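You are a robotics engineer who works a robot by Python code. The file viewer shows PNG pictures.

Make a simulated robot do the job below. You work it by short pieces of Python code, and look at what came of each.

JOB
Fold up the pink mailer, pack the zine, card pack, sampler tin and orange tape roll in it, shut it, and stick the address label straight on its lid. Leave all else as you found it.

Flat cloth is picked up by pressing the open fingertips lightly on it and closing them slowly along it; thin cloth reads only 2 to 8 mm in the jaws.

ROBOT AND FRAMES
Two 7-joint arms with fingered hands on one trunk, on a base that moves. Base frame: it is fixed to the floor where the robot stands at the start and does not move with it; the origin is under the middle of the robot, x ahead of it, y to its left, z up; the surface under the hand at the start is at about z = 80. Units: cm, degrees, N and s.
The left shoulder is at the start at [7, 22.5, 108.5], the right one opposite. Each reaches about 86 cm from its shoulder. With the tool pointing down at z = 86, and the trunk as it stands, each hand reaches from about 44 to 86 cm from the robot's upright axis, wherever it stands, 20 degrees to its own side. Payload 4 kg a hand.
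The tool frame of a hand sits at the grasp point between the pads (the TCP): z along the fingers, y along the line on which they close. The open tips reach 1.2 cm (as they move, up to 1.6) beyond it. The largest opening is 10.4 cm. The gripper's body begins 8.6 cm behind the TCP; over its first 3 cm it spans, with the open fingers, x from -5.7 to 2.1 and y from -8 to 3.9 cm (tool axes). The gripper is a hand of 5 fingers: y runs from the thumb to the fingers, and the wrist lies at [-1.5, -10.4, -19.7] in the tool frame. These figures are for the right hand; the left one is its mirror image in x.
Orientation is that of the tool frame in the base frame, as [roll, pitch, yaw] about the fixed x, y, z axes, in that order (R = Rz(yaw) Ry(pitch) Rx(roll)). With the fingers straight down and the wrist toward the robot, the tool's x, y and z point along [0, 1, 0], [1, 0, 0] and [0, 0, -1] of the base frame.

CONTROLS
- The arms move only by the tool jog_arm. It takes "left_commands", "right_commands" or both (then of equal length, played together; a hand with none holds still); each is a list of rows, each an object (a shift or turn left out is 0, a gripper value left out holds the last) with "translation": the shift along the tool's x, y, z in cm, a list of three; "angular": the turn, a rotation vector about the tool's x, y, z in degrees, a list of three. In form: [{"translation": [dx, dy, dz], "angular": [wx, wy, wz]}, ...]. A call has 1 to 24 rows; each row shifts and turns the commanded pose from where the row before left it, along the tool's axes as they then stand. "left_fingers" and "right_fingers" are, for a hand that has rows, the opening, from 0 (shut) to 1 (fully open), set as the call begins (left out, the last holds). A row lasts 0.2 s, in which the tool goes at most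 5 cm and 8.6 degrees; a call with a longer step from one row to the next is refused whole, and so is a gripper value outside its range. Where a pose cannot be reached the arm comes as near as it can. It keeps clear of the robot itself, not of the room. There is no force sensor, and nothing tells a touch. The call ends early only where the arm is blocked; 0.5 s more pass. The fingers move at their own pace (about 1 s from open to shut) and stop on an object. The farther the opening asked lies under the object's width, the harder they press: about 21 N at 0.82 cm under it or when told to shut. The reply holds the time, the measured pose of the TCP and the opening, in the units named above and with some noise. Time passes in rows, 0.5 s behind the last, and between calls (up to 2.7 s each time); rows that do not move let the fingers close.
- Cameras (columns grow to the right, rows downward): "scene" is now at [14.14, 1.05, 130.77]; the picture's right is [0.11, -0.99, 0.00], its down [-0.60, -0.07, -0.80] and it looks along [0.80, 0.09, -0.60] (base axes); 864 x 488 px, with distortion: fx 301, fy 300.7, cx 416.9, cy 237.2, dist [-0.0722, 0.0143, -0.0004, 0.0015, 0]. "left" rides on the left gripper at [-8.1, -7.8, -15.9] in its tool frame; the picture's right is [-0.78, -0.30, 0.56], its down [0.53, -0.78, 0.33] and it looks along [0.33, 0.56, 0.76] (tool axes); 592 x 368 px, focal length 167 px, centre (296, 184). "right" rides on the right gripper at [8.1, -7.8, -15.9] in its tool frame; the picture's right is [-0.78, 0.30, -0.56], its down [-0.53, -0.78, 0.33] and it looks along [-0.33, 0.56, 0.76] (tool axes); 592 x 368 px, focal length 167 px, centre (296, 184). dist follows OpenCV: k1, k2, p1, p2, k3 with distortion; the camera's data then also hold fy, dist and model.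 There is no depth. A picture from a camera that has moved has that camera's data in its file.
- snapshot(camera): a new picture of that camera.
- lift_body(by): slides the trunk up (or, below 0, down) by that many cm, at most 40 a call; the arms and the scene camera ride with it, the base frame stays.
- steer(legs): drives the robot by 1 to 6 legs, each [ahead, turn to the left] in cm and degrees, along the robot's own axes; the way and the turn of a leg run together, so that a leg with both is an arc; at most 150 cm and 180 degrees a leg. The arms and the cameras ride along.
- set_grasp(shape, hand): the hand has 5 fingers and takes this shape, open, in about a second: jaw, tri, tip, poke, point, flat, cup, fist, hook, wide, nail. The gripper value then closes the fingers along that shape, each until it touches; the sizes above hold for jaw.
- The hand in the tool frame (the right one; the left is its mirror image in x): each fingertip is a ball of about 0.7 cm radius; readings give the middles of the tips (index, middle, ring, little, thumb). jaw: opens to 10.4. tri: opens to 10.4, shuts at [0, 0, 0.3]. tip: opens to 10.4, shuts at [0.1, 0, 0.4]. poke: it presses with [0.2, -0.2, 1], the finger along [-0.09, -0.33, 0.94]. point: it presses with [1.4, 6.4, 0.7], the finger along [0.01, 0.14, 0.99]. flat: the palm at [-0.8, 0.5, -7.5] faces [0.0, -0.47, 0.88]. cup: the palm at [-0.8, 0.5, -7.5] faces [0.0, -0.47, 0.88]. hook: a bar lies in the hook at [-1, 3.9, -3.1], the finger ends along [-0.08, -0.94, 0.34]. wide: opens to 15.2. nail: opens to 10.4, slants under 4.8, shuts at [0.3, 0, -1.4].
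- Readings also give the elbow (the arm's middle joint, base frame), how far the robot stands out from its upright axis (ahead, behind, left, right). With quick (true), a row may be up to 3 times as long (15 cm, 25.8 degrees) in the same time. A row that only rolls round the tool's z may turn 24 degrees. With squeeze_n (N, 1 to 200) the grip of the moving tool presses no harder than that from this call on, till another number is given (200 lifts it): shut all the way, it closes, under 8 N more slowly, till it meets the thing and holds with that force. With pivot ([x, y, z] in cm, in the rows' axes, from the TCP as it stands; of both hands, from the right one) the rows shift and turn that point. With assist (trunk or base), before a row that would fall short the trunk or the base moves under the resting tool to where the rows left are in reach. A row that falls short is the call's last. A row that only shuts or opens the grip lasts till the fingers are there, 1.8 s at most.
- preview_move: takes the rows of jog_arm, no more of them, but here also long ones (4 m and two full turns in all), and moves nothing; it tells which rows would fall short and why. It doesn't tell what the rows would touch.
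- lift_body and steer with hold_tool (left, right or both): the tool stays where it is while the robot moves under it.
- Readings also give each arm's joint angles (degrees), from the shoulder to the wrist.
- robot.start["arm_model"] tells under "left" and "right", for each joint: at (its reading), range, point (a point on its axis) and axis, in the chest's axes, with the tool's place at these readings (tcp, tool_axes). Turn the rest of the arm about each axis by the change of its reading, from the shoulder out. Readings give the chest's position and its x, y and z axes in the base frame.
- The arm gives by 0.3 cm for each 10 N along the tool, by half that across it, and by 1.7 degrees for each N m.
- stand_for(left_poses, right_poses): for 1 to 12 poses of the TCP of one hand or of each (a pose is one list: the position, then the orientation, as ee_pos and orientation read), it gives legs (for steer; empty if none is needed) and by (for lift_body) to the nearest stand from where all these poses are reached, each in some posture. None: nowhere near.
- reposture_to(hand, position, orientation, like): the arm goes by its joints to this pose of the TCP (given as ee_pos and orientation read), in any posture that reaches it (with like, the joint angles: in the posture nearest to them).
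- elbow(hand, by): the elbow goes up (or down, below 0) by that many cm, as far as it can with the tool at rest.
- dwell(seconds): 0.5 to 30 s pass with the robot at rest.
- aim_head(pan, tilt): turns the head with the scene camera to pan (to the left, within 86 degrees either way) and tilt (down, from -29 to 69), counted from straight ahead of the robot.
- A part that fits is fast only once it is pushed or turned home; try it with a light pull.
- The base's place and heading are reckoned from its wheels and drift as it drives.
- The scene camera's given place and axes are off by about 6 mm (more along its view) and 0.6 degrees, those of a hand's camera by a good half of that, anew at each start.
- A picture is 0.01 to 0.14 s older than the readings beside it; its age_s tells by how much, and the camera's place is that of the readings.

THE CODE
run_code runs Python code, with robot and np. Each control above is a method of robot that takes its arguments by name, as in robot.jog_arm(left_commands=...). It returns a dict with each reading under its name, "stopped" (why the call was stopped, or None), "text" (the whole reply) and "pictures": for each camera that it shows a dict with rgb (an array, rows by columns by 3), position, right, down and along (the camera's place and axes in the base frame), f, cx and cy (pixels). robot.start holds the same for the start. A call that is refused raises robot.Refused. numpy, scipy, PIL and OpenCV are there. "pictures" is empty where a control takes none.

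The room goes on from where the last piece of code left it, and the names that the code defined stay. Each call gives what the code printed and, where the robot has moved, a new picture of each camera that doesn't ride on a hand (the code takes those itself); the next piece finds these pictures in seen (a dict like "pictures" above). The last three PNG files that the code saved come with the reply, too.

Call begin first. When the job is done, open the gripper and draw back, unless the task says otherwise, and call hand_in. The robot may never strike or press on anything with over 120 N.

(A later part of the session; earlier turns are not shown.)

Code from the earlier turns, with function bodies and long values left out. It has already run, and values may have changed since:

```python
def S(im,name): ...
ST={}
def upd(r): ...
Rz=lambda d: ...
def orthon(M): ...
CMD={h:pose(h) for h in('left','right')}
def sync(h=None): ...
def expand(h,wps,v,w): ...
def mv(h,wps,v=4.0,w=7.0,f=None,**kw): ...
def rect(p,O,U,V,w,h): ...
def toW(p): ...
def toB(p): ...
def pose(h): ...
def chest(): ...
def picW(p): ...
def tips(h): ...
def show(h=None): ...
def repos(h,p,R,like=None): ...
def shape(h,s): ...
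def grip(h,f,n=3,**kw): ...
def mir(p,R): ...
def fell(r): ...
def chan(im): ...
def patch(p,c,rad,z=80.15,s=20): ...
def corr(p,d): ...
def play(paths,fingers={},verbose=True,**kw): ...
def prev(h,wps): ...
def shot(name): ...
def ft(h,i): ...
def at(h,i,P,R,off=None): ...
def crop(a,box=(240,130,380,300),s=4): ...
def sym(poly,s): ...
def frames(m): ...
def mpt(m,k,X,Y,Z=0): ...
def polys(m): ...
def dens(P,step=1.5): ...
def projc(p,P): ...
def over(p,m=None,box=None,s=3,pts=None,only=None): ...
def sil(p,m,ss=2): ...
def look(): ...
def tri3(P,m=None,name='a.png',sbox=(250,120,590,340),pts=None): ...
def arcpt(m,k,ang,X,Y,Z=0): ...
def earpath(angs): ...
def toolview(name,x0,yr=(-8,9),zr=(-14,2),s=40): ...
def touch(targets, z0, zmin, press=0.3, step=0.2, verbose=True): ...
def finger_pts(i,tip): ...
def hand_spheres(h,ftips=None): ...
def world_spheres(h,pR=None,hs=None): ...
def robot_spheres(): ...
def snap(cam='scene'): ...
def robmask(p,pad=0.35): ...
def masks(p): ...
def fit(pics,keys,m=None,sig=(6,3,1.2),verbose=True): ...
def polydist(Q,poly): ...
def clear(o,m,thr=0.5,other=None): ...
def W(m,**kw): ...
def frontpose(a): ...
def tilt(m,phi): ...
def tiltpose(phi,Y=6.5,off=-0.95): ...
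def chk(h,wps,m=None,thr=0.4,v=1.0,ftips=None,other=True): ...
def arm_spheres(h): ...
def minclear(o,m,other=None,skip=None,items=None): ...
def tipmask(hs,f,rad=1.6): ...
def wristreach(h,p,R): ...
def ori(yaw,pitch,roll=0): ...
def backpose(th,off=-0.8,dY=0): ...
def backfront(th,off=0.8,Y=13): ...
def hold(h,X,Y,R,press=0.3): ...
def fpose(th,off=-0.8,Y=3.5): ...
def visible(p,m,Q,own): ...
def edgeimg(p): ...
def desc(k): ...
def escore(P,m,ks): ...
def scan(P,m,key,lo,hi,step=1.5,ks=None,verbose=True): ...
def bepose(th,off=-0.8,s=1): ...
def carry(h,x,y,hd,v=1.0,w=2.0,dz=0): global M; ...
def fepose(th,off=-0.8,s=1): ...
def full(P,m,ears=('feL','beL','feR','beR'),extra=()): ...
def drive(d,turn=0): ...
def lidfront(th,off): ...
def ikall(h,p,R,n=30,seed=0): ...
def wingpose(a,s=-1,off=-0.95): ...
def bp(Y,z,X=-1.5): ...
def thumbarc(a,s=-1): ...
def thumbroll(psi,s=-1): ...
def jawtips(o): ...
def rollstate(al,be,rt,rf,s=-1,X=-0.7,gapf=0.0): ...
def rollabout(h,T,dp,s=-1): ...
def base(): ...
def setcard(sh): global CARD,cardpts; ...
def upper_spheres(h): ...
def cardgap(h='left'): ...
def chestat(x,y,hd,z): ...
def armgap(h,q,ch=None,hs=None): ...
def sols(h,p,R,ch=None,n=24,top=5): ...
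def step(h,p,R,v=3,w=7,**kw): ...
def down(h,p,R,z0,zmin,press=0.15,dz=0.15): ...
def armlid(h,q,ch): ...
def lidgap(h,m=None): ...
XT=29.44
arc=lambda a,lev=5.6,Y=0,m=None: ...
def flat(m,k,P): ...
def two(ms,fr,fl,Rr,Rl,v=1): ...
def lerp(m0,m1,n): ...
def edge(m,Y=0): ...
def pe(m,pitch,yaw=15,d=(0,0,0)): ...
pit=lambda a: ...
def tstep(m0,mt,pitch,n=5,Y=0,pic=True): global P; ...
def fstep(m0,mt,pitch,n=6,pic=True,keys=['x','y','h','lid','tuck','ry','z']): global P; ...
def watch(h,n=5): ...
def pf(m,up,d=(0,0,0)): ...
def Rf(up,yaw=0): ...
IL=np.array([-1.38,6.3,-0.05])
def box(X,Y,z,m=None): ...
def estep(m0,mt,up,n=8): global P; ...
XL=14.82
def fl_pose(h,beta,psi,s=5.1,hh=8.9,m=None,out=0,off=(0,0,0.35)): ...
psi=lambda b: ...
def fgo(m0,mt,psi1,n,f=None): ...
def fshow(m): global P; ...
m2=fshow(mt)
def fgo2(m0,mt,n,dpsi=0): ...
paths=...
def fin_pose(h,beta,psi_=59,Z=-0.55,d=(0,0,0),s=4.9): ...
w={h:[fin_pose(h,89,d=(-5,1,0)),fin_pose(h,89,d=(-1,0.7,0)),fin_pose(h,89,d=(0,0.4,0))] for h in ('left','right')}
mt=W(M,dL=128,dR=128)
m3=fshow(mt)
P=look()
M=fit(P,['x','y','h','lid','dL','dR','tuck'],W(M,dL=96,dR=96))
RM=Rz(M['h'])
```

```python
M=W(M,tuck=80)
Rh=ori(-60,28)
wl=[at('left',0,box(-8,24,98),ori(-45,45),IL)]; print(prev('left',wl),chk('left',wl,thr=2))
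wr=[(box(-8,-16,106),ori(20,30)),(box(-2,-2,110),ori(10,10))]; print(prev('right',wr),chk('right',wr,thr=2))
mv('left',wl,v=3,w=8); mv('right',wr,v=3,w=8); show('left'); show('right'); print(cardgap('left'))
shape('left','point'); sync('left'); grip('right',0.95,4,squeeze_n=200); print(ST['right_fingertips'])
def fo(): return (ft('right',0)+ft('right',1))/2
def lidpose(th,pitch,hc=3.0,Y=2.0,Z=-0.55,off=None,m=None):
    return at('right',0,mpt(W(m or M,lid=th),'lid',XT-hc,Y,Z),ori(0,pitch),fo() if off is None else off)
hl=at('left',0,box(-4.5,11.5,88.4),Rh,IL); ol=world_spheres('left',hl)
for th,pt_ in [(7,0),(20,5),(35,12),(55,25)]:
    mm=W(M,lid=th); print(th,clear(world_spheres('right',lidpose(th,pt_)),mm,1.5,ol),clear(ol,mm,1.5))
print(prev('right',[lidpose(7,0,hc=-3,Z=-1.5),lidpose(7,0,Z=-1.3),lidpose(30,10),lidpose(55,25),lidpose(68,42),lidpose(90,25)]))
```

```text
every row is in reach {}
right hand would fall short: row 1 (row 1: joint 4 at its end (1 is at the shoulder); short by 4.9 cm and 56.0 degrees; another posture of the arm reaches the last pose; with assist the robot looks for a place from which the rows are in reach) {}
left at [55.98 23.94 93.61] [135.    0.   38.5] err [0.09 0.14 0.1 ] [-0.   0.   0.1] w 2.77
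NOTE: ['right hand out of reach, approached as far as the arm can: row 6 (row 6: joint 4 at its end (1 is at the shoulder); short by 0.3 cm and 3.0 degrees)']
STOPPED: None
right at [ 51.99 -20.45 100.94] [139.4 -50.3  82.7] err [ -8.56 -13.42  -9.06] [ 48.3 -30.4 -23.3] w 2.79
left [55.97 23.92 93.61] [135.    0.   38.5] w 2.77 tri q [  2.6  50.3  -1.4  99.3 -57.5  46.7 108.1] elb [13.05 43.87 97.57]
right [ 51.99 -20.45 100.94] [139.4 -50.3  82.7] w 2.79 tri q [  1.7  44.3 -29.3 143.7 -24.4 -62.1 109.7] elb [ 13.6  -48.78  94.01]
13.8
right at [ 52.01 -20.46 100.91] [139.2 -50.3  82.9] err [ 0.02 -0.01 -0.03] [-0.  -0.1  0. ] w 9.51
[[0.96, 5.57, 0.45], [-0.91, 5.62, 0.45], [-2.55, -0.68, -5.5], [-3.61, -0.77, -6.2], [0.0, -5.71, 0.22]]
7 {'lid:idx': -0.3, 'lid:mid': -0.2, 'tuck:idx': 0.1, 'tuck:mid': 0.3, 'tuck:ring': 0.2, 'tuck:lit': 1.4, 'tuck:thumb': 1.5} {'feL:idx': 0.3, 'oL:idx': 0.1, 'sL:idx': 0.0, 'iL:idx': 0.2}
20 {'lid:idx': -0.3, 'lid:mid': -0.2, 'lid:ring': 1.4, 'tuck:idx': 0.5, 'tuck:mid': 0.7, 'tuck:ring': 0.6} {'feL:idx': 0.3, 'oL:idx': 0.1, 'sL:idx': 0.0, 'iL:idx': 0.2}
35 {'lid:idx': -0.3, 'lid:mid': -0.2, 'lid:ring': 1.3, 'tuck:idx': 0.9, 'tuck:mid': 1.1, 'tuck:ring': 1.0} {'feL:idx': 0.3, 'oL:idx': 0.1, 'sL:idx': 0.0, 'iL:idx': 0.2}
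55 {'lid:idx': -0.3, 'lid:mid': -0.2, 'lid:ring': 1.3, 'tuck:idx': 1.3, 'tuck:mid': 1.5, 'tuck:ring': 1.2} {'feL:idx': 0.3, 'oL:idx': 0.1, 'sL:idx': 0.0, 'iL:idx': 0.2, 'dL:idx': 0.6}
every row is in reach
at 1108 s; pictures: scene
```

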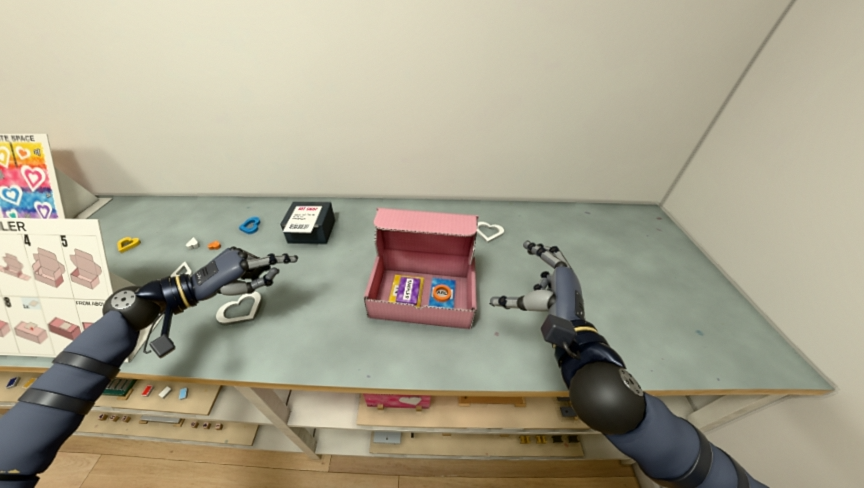

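```python
ok=step('right',[60,-26,108],ori(30,15)); 
shape('right','jaw'); sync('right'); grip('right',0.95,3,verbose=False); print(ST['right_fingertips'])
w=[(box(0,-8,111),ori(10,5)),lidpose(7,0,hc=-4,Z=-1.8)]
t=prev('right',w); print(t,chk('right',w,thr=2))
if ok and 'short' not in t: mv('right',w,v=3); show('right')
w=[at('left',0,box(-4.5,11.6,91),Rh,IL),at('left',0,box(-4.5,11.6,89),Rh,IL)]
t=prev('left',w); print(t,chk('left',w,thr=2))
if 'short' not in t: mv('left',w,v=2); show('left')
P=look(); M=fit(P,['x','y','h','lid'],M); RM=Rz(M['h']); print(flat(M,'base',tips('left')[0]),ST['left_fingertips'][0])
tri3(P,M,'a.png',sbox=(300,150,560,350))
```

```text
right [ 60.13 -25.97 107.95] [165.1  -0.1 113.4] w 9.51 tri q [ 61.1  59.6 -42.8 117.1  63.1 -68.8  27.2] elb [ 27.54 -53.86 111.2 ]
   gap 77.7
[[0.58, 5.42, 0.45], [-1.09, 5.69, 0.43], [-2.77, 5.67, 0.02], [-4.26, 5.59, -1.76], [0.0, -5.72, 0.23]]
every row is in reach {}
right at [ 64.19  -3.24 106.74] [180.    0.   83.4] err [-0.01 -0.08  0.05] [ 0.  0. -0.] w 9.69
right [ 64.19  -3.24 106.74] [180.    0.   83.4] w 9.69 jaw q [  82.1   10.8  -65.7   87.3   43.2 -102.1   68.8] elb [ 43.45 -30.59 114.81]
every row is in reach {'feL:idx': 0.9, 'oL:idx': 0.6, 'sL:idx': 0.6, 'iL:idx': 0.7}
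left at [58.62 12.36 85.87] [151.7  -0.2  23.6] err [-0.06 -0.04 -0.13] [-0.2 -0.3  0.1] w 0.0
left [58.62 12.36 85.87] [151.7  -0.2  23.6] w 0.0 point q [ 27.6  42.1 -30.4  90.4 -78.5  53.1 119.1] elb [23.28 40.05 96.27]
{'x': 62.88, 'y': -5.26, 'h': -6.6, 'lid': 8.43}
[-4.66 11.55  8.8 ] [-1.36, 6.32, -0.1]
at 1117 s; pictures: scene, a.png
```

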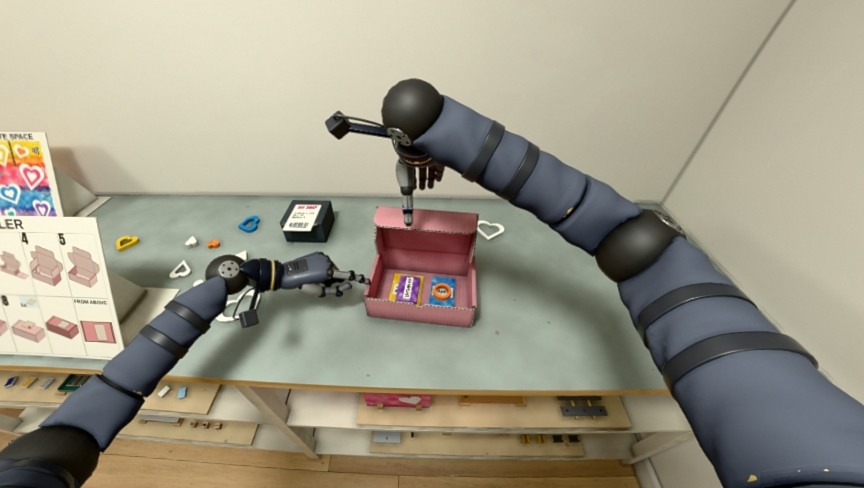

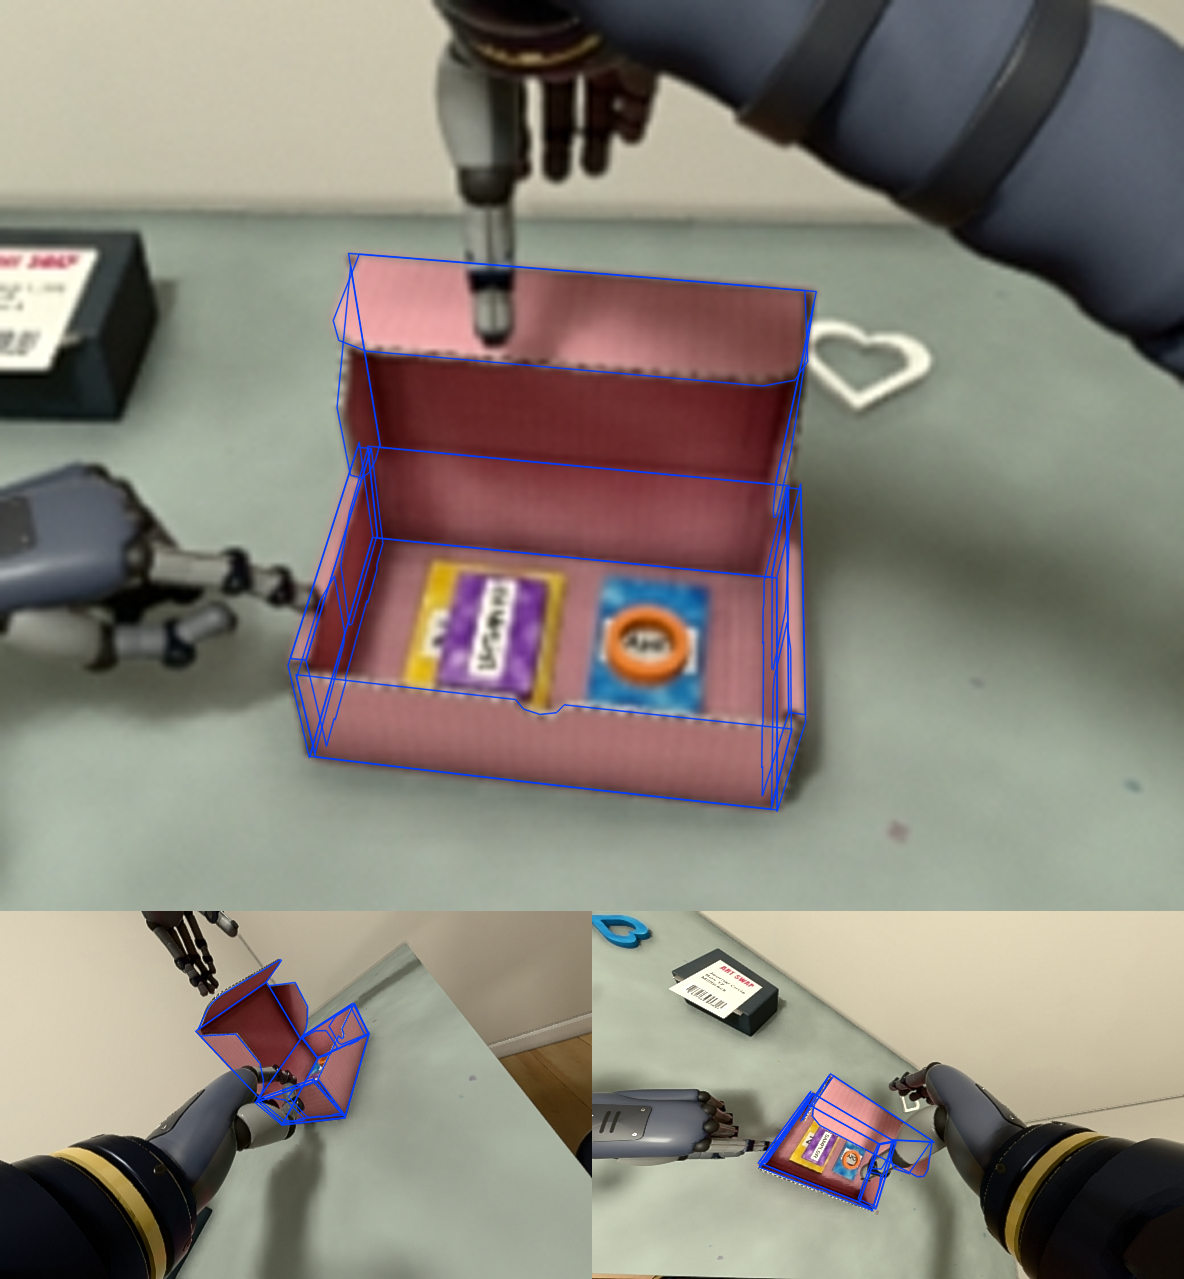

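```python
q=box(-4.5,11.62,88.8)
mv('left',[at('left',0,q-[0,0,1.3],Rh,IL)],v=0.5); print(flat(M,'base',tips('left')[0]),ST['left_fingertips'][0])
th0=M['lid']; pt_=lambda th: float(np.interp(th,[7,20,35,55],[0,5,12,25]))
mv('right',[lidpose(th0,0,Z=-1.5),lidpose(th0,0,Z=-0.7)],v=1.5,verbose=False)
mv('right',[lidpose(th,pt_(th)) for th in np.arange(12,49,4)],v=1,w=4)
P=look(); m1=fit(P,['x','y','h','lid','tuck'],W(M,lid=46)); print(flat(m1,'lid',tips('right')[:2]).round(2)-[XT,0,0])
tri3(P,m1,'a.png',sbox=(320,190,530,350))
```

```text
left at [58.57 12.3  84.92] [151.1   0.1  23.6] err [-0.23 -0.14  0.42] [-0.9 -0.3  0.2] w 0.0
[-4.61 11.24  8.17] [-1.42, 6.7, -0.18]
right at [56.95 -2.35 94.23] [159.3   0.5  83.3] err [ 0.09 -0.05  0.09] [-0.5 -0.2 -0.1] w 9.66
{'x': 62.76, 'y': -5.29, 'h': -6.49, 'lid': 47.43, 'tuck': 75.67}
[[-3.03  2.84 -0.69]
 [-3.12  1.17 -0.79]]
at 1123 s; pictures: scene, a.png
```

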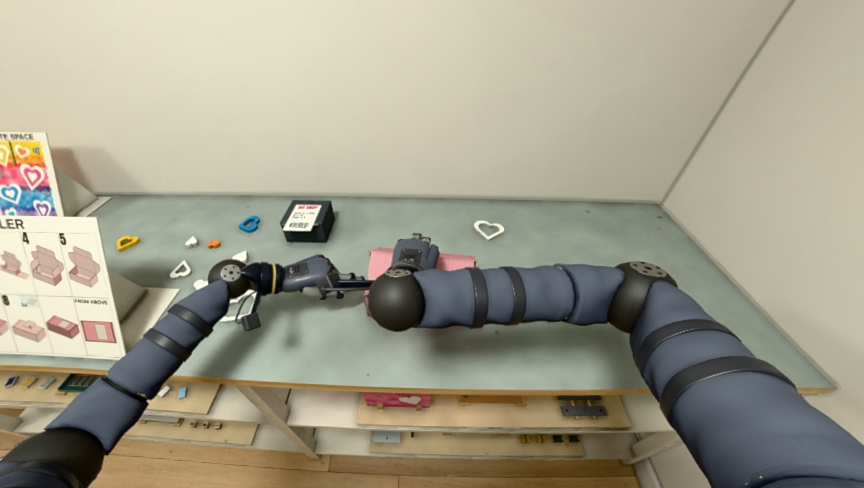

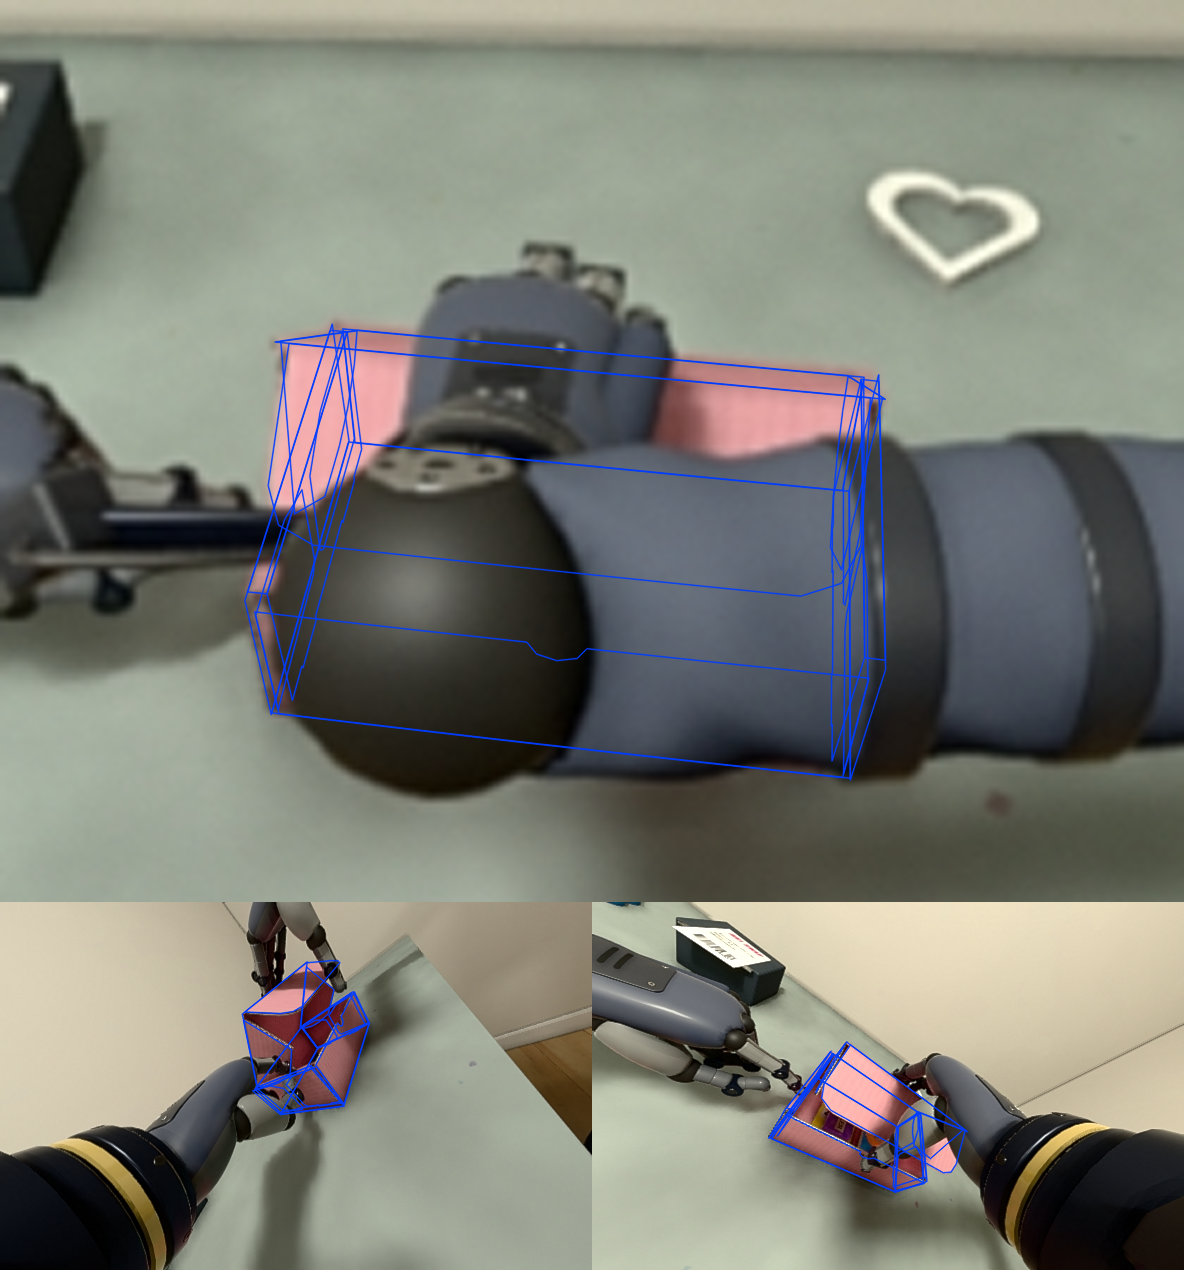

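```python
M=W(m1,tuck=79); RM=Rz(M['h'])
def grasp(th,al,hc=3.0,lev=4.2,Y=2.0):
    mm=W(M,lid=th,tuck=al); a=mpt(mm,'lid',XT-hc,Y,-0.65); b=mpt(mm,'tuck',XT+lev,Y,-0.65); d=RM.T@(a-b)
    return np.hypot(d[0],d[2]),np.degrees(np.arctan2(d[2],d[0]))
print([(al,np.round(grasp(54,al),1)) for al in (79,90,100,110)])
def lp(th,pitch,o): return lidpose(th,pitch,Z=-0.65,off=jawtips(o)[:2].mean(0))
mv('right',[lp(51,17,0.95),lp(53,14,0.95)],v=0.8,w=4,verbose=False)
for o in (0.85,0.75,0.65,0.56): play({'right':[lp(53,14,o)]*2},{'right':o},verbose=False)
print(ST['right_width'],flat(W(M,lid=53),'tuck',tips('right')[4])-[XT,0,0],flat(W(M,lid=53),'lid',tips('right')[:2]).round(2)-[XT,0,0])
P=look(); S(np.hstack([over(P[1],None,(220,40,400,230),4),over(P[2],None,(160,120,380,310),4)]),'a.png')
```

```text
[(79, array([ 6.4, 10.8])), (90, array([ 6.1, 17.5])), (100, array([ 5.7, 23.7])), (110, array([ 5.3, 30.2]))]
8.6 [ 5.81  2.19 -1.01] [[-3.81  2.79 -1.83]
 [-3.92  1.12 -1.85]]
at 1127 s; pictures: scene, a.png
```

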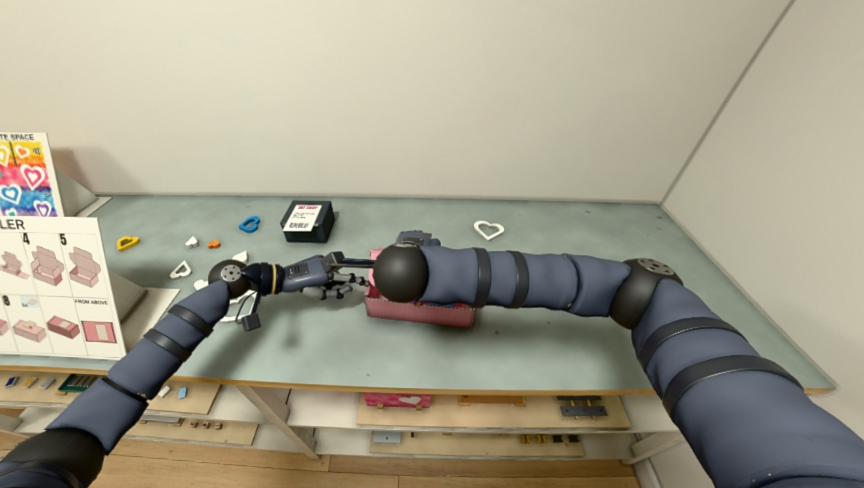

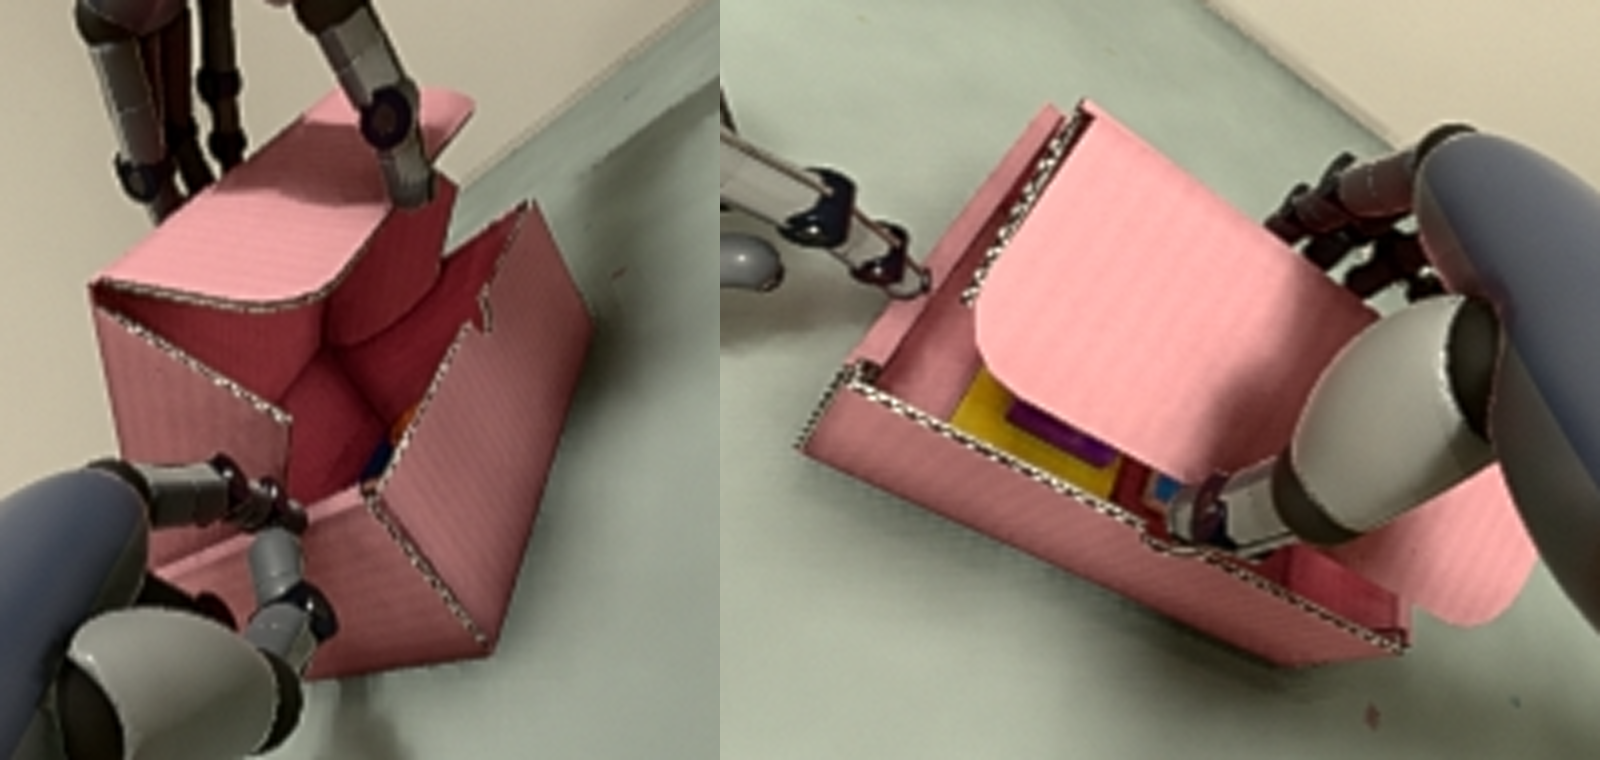

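```python
r=upd(robot.dwell(seconds=1.0)); print(ST['right_width'],ST['right_fingertips']); print(r['text'][:200])
P=look(); m1=fit(P,['lid','tuck'],W(M,lid=49)); print(flat(m1,'tuck',tips('right')[4])-[XT,0,0],flat(m1,'lid',tips('right')[:3]).round(2)-[XT,0,0])
S(np.hstack([over(P[1],m1,(220,40,400,230),4,only=['lid','tuck','front']),over(P[2],m1,(160,120,380,310),4,only=['lid','tuck','front'])]),'a.png')
```

```text
7.76 [[0.63, 4.71, 0.37], [-1.09, 4.89, 0.37], [-2.7, 4.74, -0.06], [-4.17, 4.22, -1.19], [0.08, -4.13, 0.33]]
time: 1128.3
left_ee_pos: [55.23, 27.44, 85.03]
left_orientation: [150.8, 0.0, 31.1]
left_width: 9.61
left_shape: point
left_fingertips: [[-1.39, 6.14, -0.01], [1.0, -0.75, -5.71], [2.52, -1.03, -6.32
{'lid': 48.71, 'tuck': 83.4}
[ 6.64  2.26 -0.73] [[-3.6   2.84 -0.71]
 [-3.71  1.12 -0.87]
 [-3.27 -0.49 -1.  ]]
at 1128 s; pictures: scene, a.png
```

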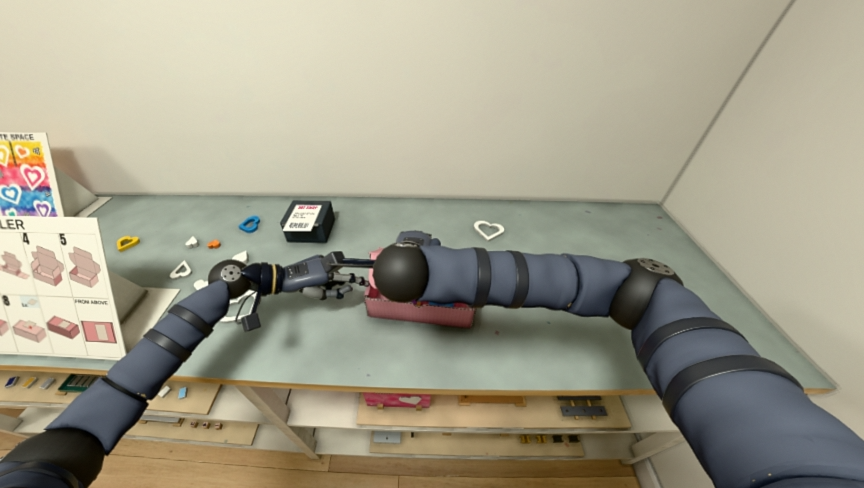

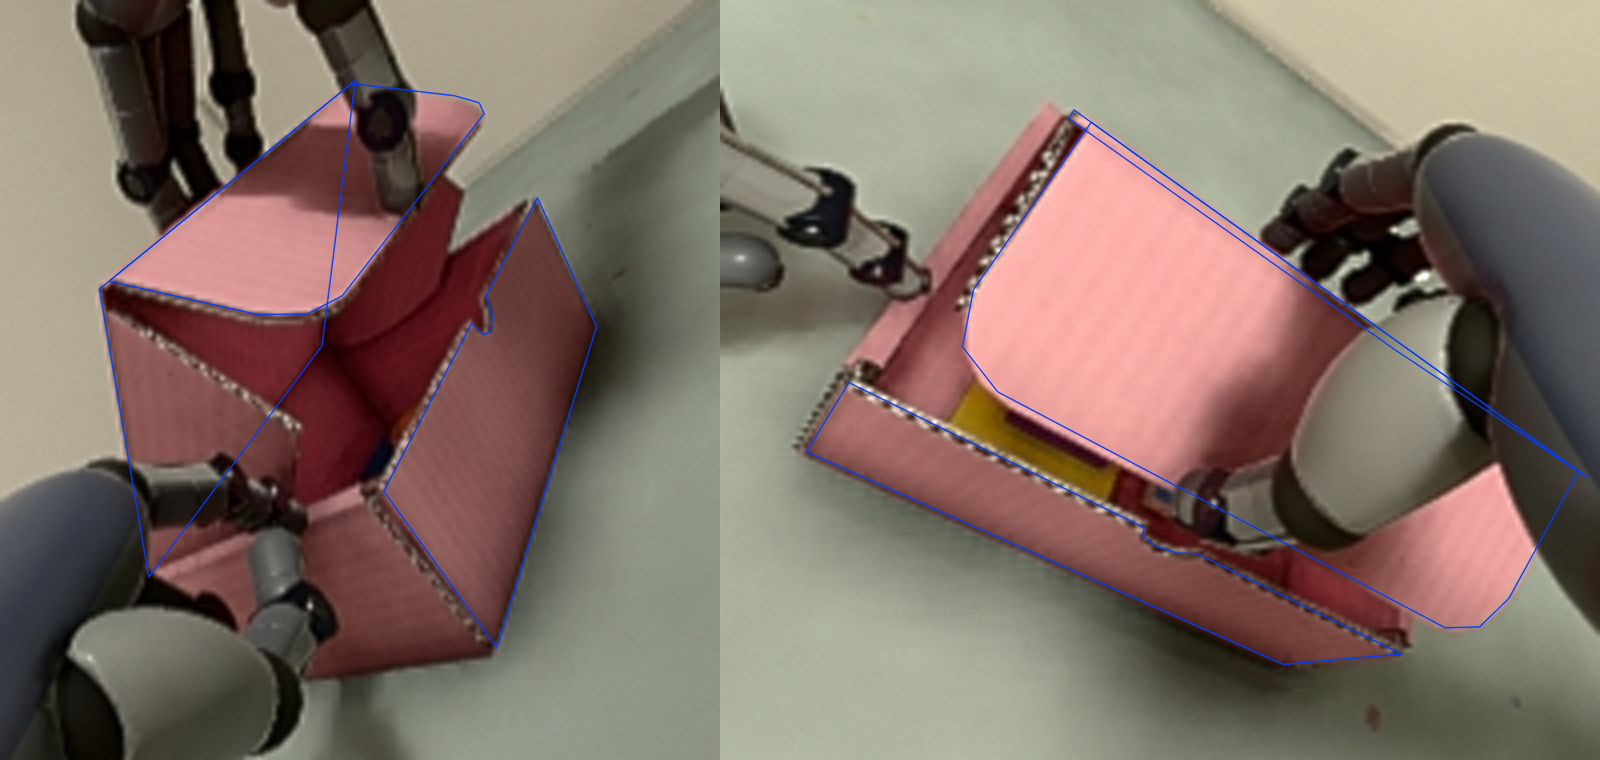

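```python
p,R=CMD['right']; f=fo(); c=p+R@f
mv('right',[at('right',0,c,ori(0,3),f)],v=1,w=4,verbose=False)
for i in range(5):
    upd(robot.dwell(seconds=1.0)); print(ST['right_width'],ST['right_fingertips'][0],ST['right_fingertips'][1],ST['right_fingertips'][4])
P=look(); m1=fit(P,['lid','tuck'],W(M,lid=51)); print(flat(m1,'tuck',tips('right')[4])-[XT,0,0],flat(m1,'lid',tips('right')[:3]).round(2)-[XT,0,0])
S(np.hstack([over(P[1],m1,(220,40,400,230),4,only=['lid','tuck','front']),over(P[2],m1,(160,120,380,310),4,only=['lid','tuck','front'])]),'a.png')
```

```text
5.67 [0.61, 3.49, 0.35] [-1.1, 3.58, 0.45] [-0.04, -3.66, 0.29]
5.72 [0.6, 3.66, 0.44] [-1.17, 3.67, 0.46] [-0.04, -3.66, 0.29]
5.82 [0.6, 3.66, 0.44] [-1.17, 3.67, 0.46] [-0.04, -3.66, 0.29]
5.79 [0.6, 3.66, 0.44] [-1.17, 3.67, 0.46] [-0.04, -3.66, 0.29]
5.8 [0.6, 3.66, 0.44] [-1.14, 3.75, 0.36] [-0.04, -3.66, 0.29]
{'lid': 53.03, 'tuck': 75.12}
[ 4.43  2.1  -1.65] [[-3.    2.77 -0.69]
 [-3.02  1.03 -0.83]
 [-2.72 -0.53 -1.11]]
at 1134 s; pictures: scene, a.png
```

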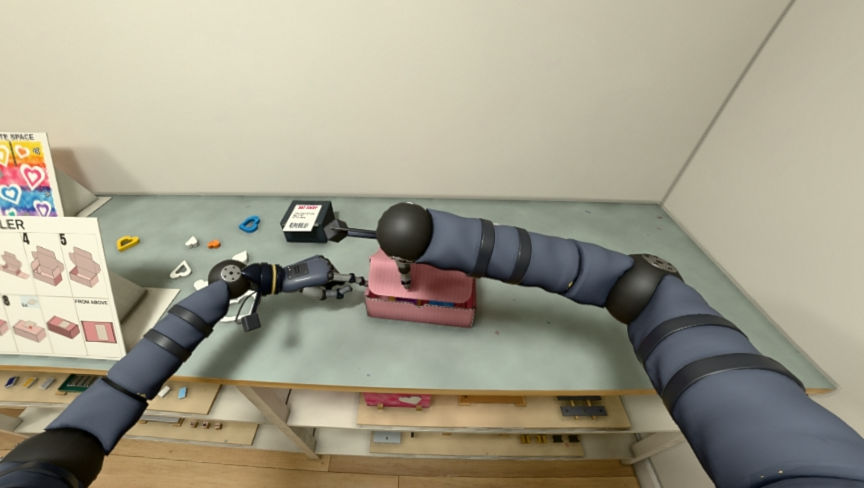

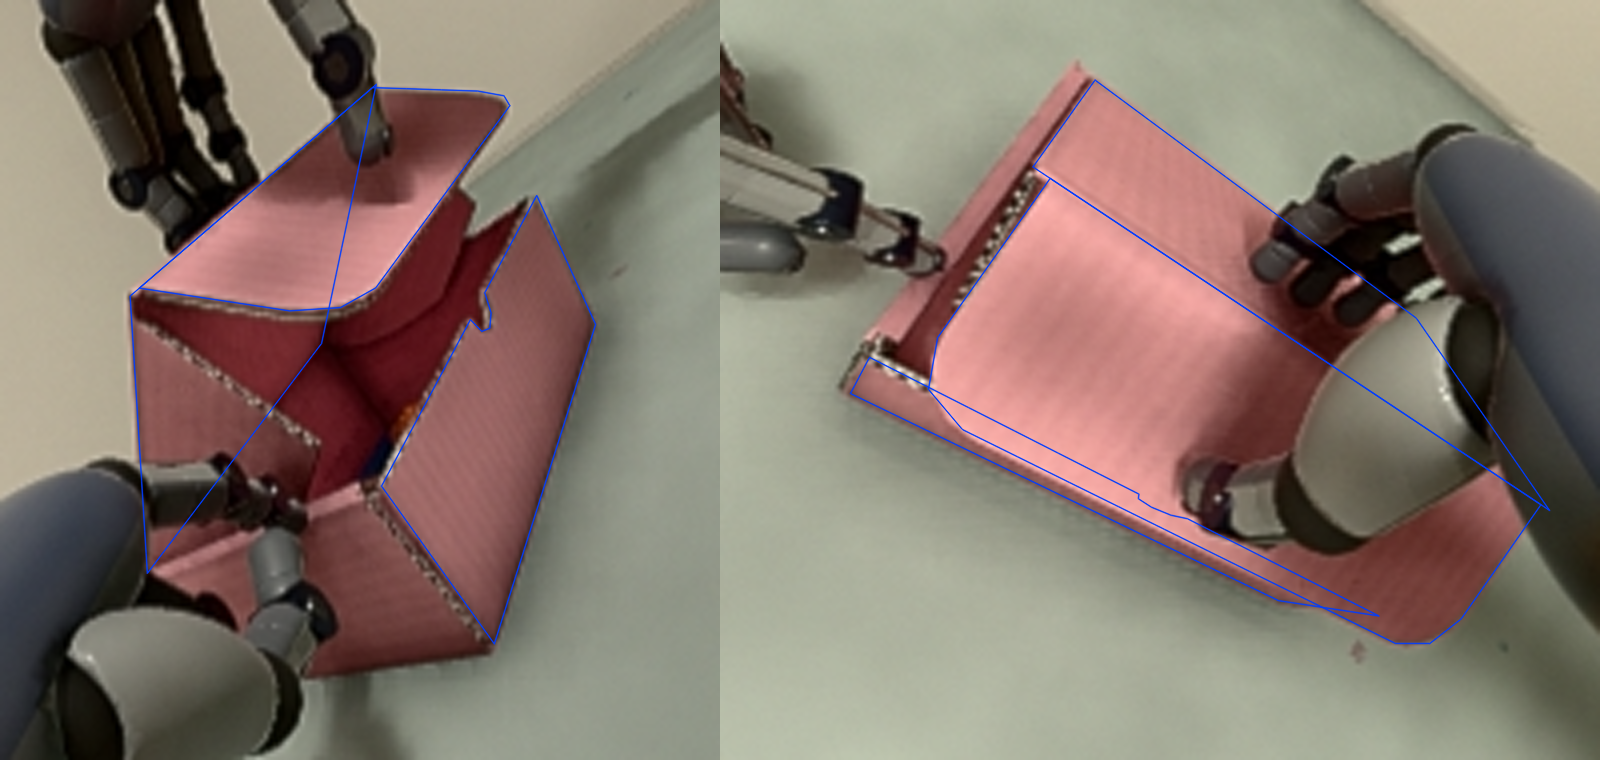

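```python
from scipy.optimize import brentq
TH=np.array([-0.04,-3.66,0.29]); FI=np.array([-0.27,3.68,0.42]); D=np.linalg.norm((FI-TH)[1:]); a0=np.degrees(np.arctan2((FI-TH)[2],(FI-TH)[1]))
def gp(th,al,lev=4.6,Y=2.1,Zt=-0.65):
    mm=W(M,lid=th,tuck=al); b=mpt(mm,'tuck',XT+lev,Y,Zt)
    def f(hc): d=RM.T@(mpt(mm,'lid',XT-hc,Y,-0.65)-b); return np.hypot(d[0],d[2])-D
    hc=brentq(f,0,12); d=RM.T@(mpt(mm,'lid',XT-hc,Y,-0.65)-b); pitch=np.degrees(np.arctan2(d[2],d[0]))+a0
    return at('right',0,b,ori(0,pitch),TH),hc,pitch
seq=[(53,77),(53.5,83),(54,89),(54,95),(54,101),(55,107),(56,112)]
for s_ in seq+[(62,112),(68,112)]:
    g=gp(*s_); mm=W(M,lid=s_[0],tuck=s_[1]); print(s_,round(g[1],1),round(g[2],1),(RM.T@(edge(mm)-box(0,0,80))).round(2),clear(world_spheres('right',g[0]),mm,0.8,world_spheres('left')))
print(prev('right',[gp(*s_)[0] for s_ in seq+[(68,112)]]))
mv('right',[gp(*s_)[0] for s_ in seq],v=0.7,w=3)
P=look(); m1=fit(P,['x','y','h','lid','tuck'],W(M,lid=56,tuck=108)); print(flat(m1,'tuck',tips('right')[4])-[XT,0,0],flat(m1,'lid',tips('right')[:3]).round(2)-[XT,0,0],ST['right_width'])
def zoom2(m,name='a.png'): S(np.hstack([over(P[1],m,(220,40,400,230),4,only=['lid','tuck','front']),over(P[2],m,(160,120,380,310),4,only=['lid','tuck','front'])]),name)
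zoom2(m1)
```

```text
(53, 77) 3.7 7.2 [-9.53  0.   11.74] {'lid:idx': -0.2, 'lid:mid': -0.0, 'lid:ring': 0.2, 'tuck:thumb': -0.3}
(53.5, 83) 4.0 9.4 [-9.06 -0.   11.08] {'lid:idx': -0.2, 'lid:mid': -0.0, 'lid:ring': 0.2, 'tuck:thumb': -0.3}
(54, 89) 4.4 11.0 [-8.53  0.   10.49] {'lid:idx': -0.2, 'lid:mid': -0.0, 'lid:ring': 0.2, 'tuck:thumb': -0.3}
(54, 95) 4.8 11.5 [-7.93  0.   10.1 ] {'lid:idx': -0.2, 'lid:mid': -0.0, 'lid:ring': 0.2, 'tuck:thumb': -0.3}
(54, 101) 5.3 11.5 [-7.29  0.    9.78] {'lid:idx': -0.2, 'lid:mid': -0.0, 'lid:ring': 0.2, 'tuck:thumb': -0.3}
(55, 107) 5.9 12.0 [-6.65  0.    9.28] {'lid:idx': -0.2, 'lid:mid': -0.0, 'lid:ring': 0.2, 'tuck:thumb': -0.3}
(56, 112) 6.3 12.1 [-6.09  0.    8.9 ] {'lid:idx': -0.2, 'lid:mid': -0.0, 'lid:ring': 0.2, 'tuck:thumb': -0.3}
(62, 112) 6.3 18.1 [-6.16 -0.    7.49] {'lid:idx': -0.2, 'lid:mid': -0.0, 'lid:ring': 0.2, 'tuck:thumb': -0.3}
(68, 112) 6.3 24.1 [-6.08  0.    6.07] {'front:thumb': 0.4, 'lid:idx': -0.2, 'lid:mid': -0.0, 'lid:ring': 0.2, 'tuck:thumb': -0.3}
every row is in reach
right at [59.99 -2.95 92.4 ] [168.2   0.5  83.6] err [-0.16 -0.11  0.09] [-0.5  0.3  0.1] w 6.31
{'x': 62.71, 'y': -5.33, 'h': -6.39, 'lid': 57.26, 'tuck': 108.51}
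[ 4.49  2.08 -0.62] [[-6.24  2.66 -0.81]
 [-6.07  0.94 -0.86]
 [-5.92 -0.63 -1.2 ]] 6.31
at 1137 s; pictures: scene, a.png
```

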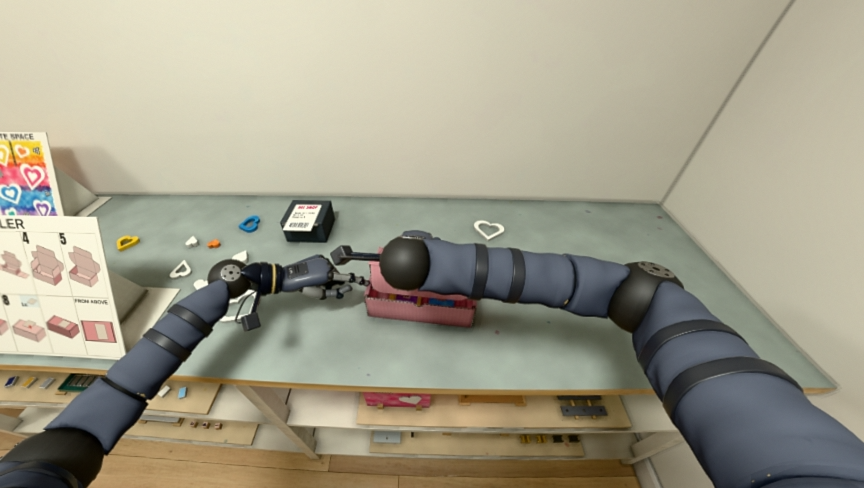

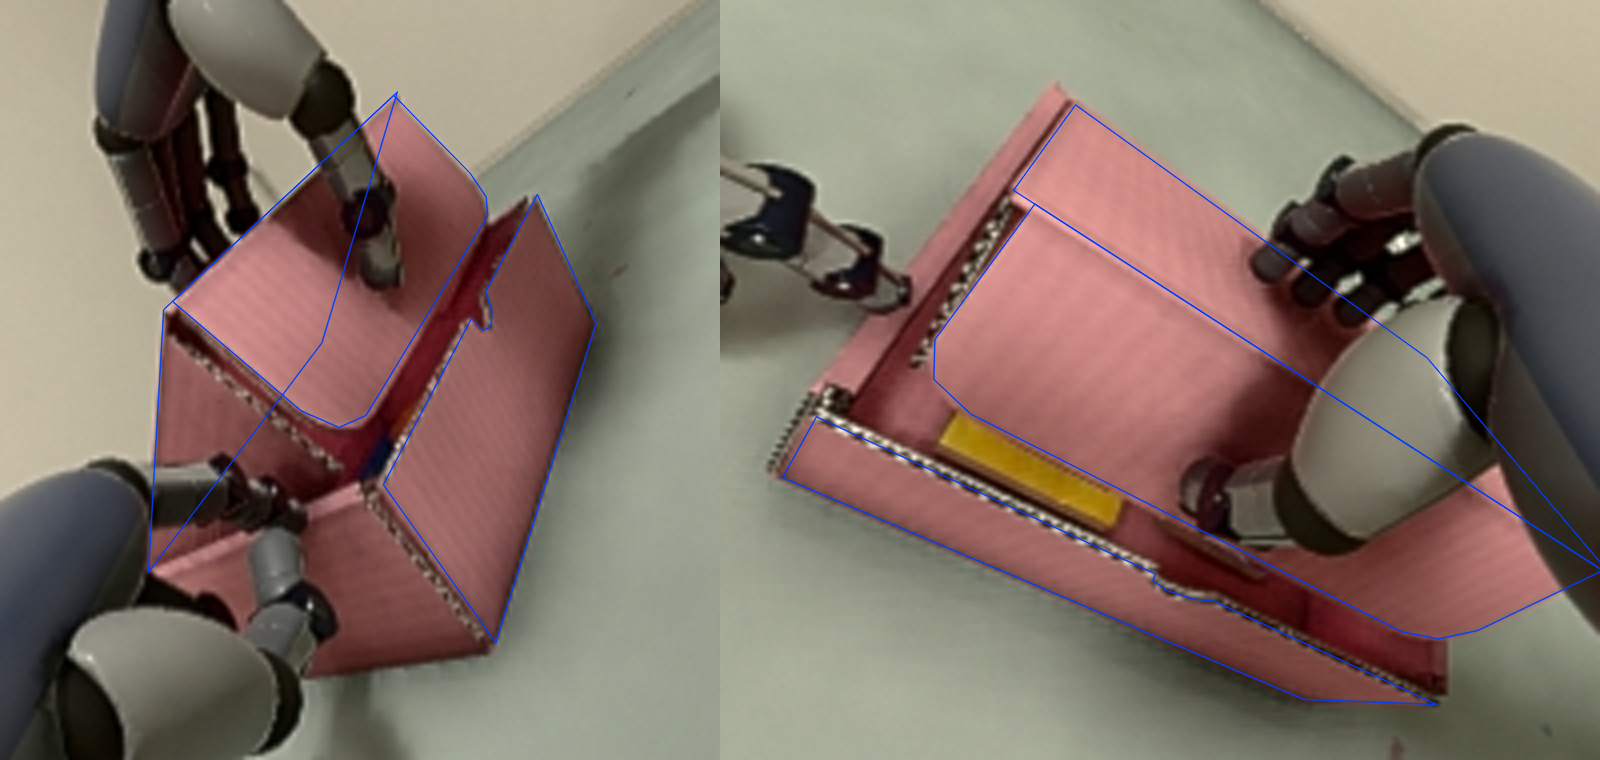

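```python
seq=[(59,112),(62,112),(65,112),(67.5,111)]
g=[gp(*s_) for s_ in seq]; mv('right',[x[0] for x in g],v=0.7,w=3,verbose=False)
P=look(); zoom2(None,'a.png')
hc,pitch=g[-1][1:]
w=[at('right',0,mpt(W(M,lid=th),'lid',XT-hc,2.1-0.27,-0.65),ori(0,pt),FI) for th,pt in [(68,pitch-5),(68.5,pitch-11),(69,pitch-17),(70,pitch-24),(72,pitch-30)]]
print(prev('right',w))
mv('right',w,v=1,w=6)
P=look(); m1=fit(P,['x','y','h','lid','tuck'],W(M,lid=72,tuck=100)); print(flat(m1,'lid',tips('right')[:3]).round(2)-[XT,0,0]); zoom2(m1,'b.png')
```

```text
every row is in reach
right at [58.93 -2.76 91.59] [-174.     0.2   83.8] err [-0.05 -0.01  0.08] [-0.2 -0.2  0.3] w 5.72
{'x': 62.84, 'y': -5.34, 'h': -6.13, 'lid': 73.04, 'tuck': 98.25}
[[-6.15  2.72 -0.89]
 [-6.06  0.99 -0.94]
 [-6.05 -0.56 -1.32]]
at 1140 s; pictures: scene, a.png, b.png
```

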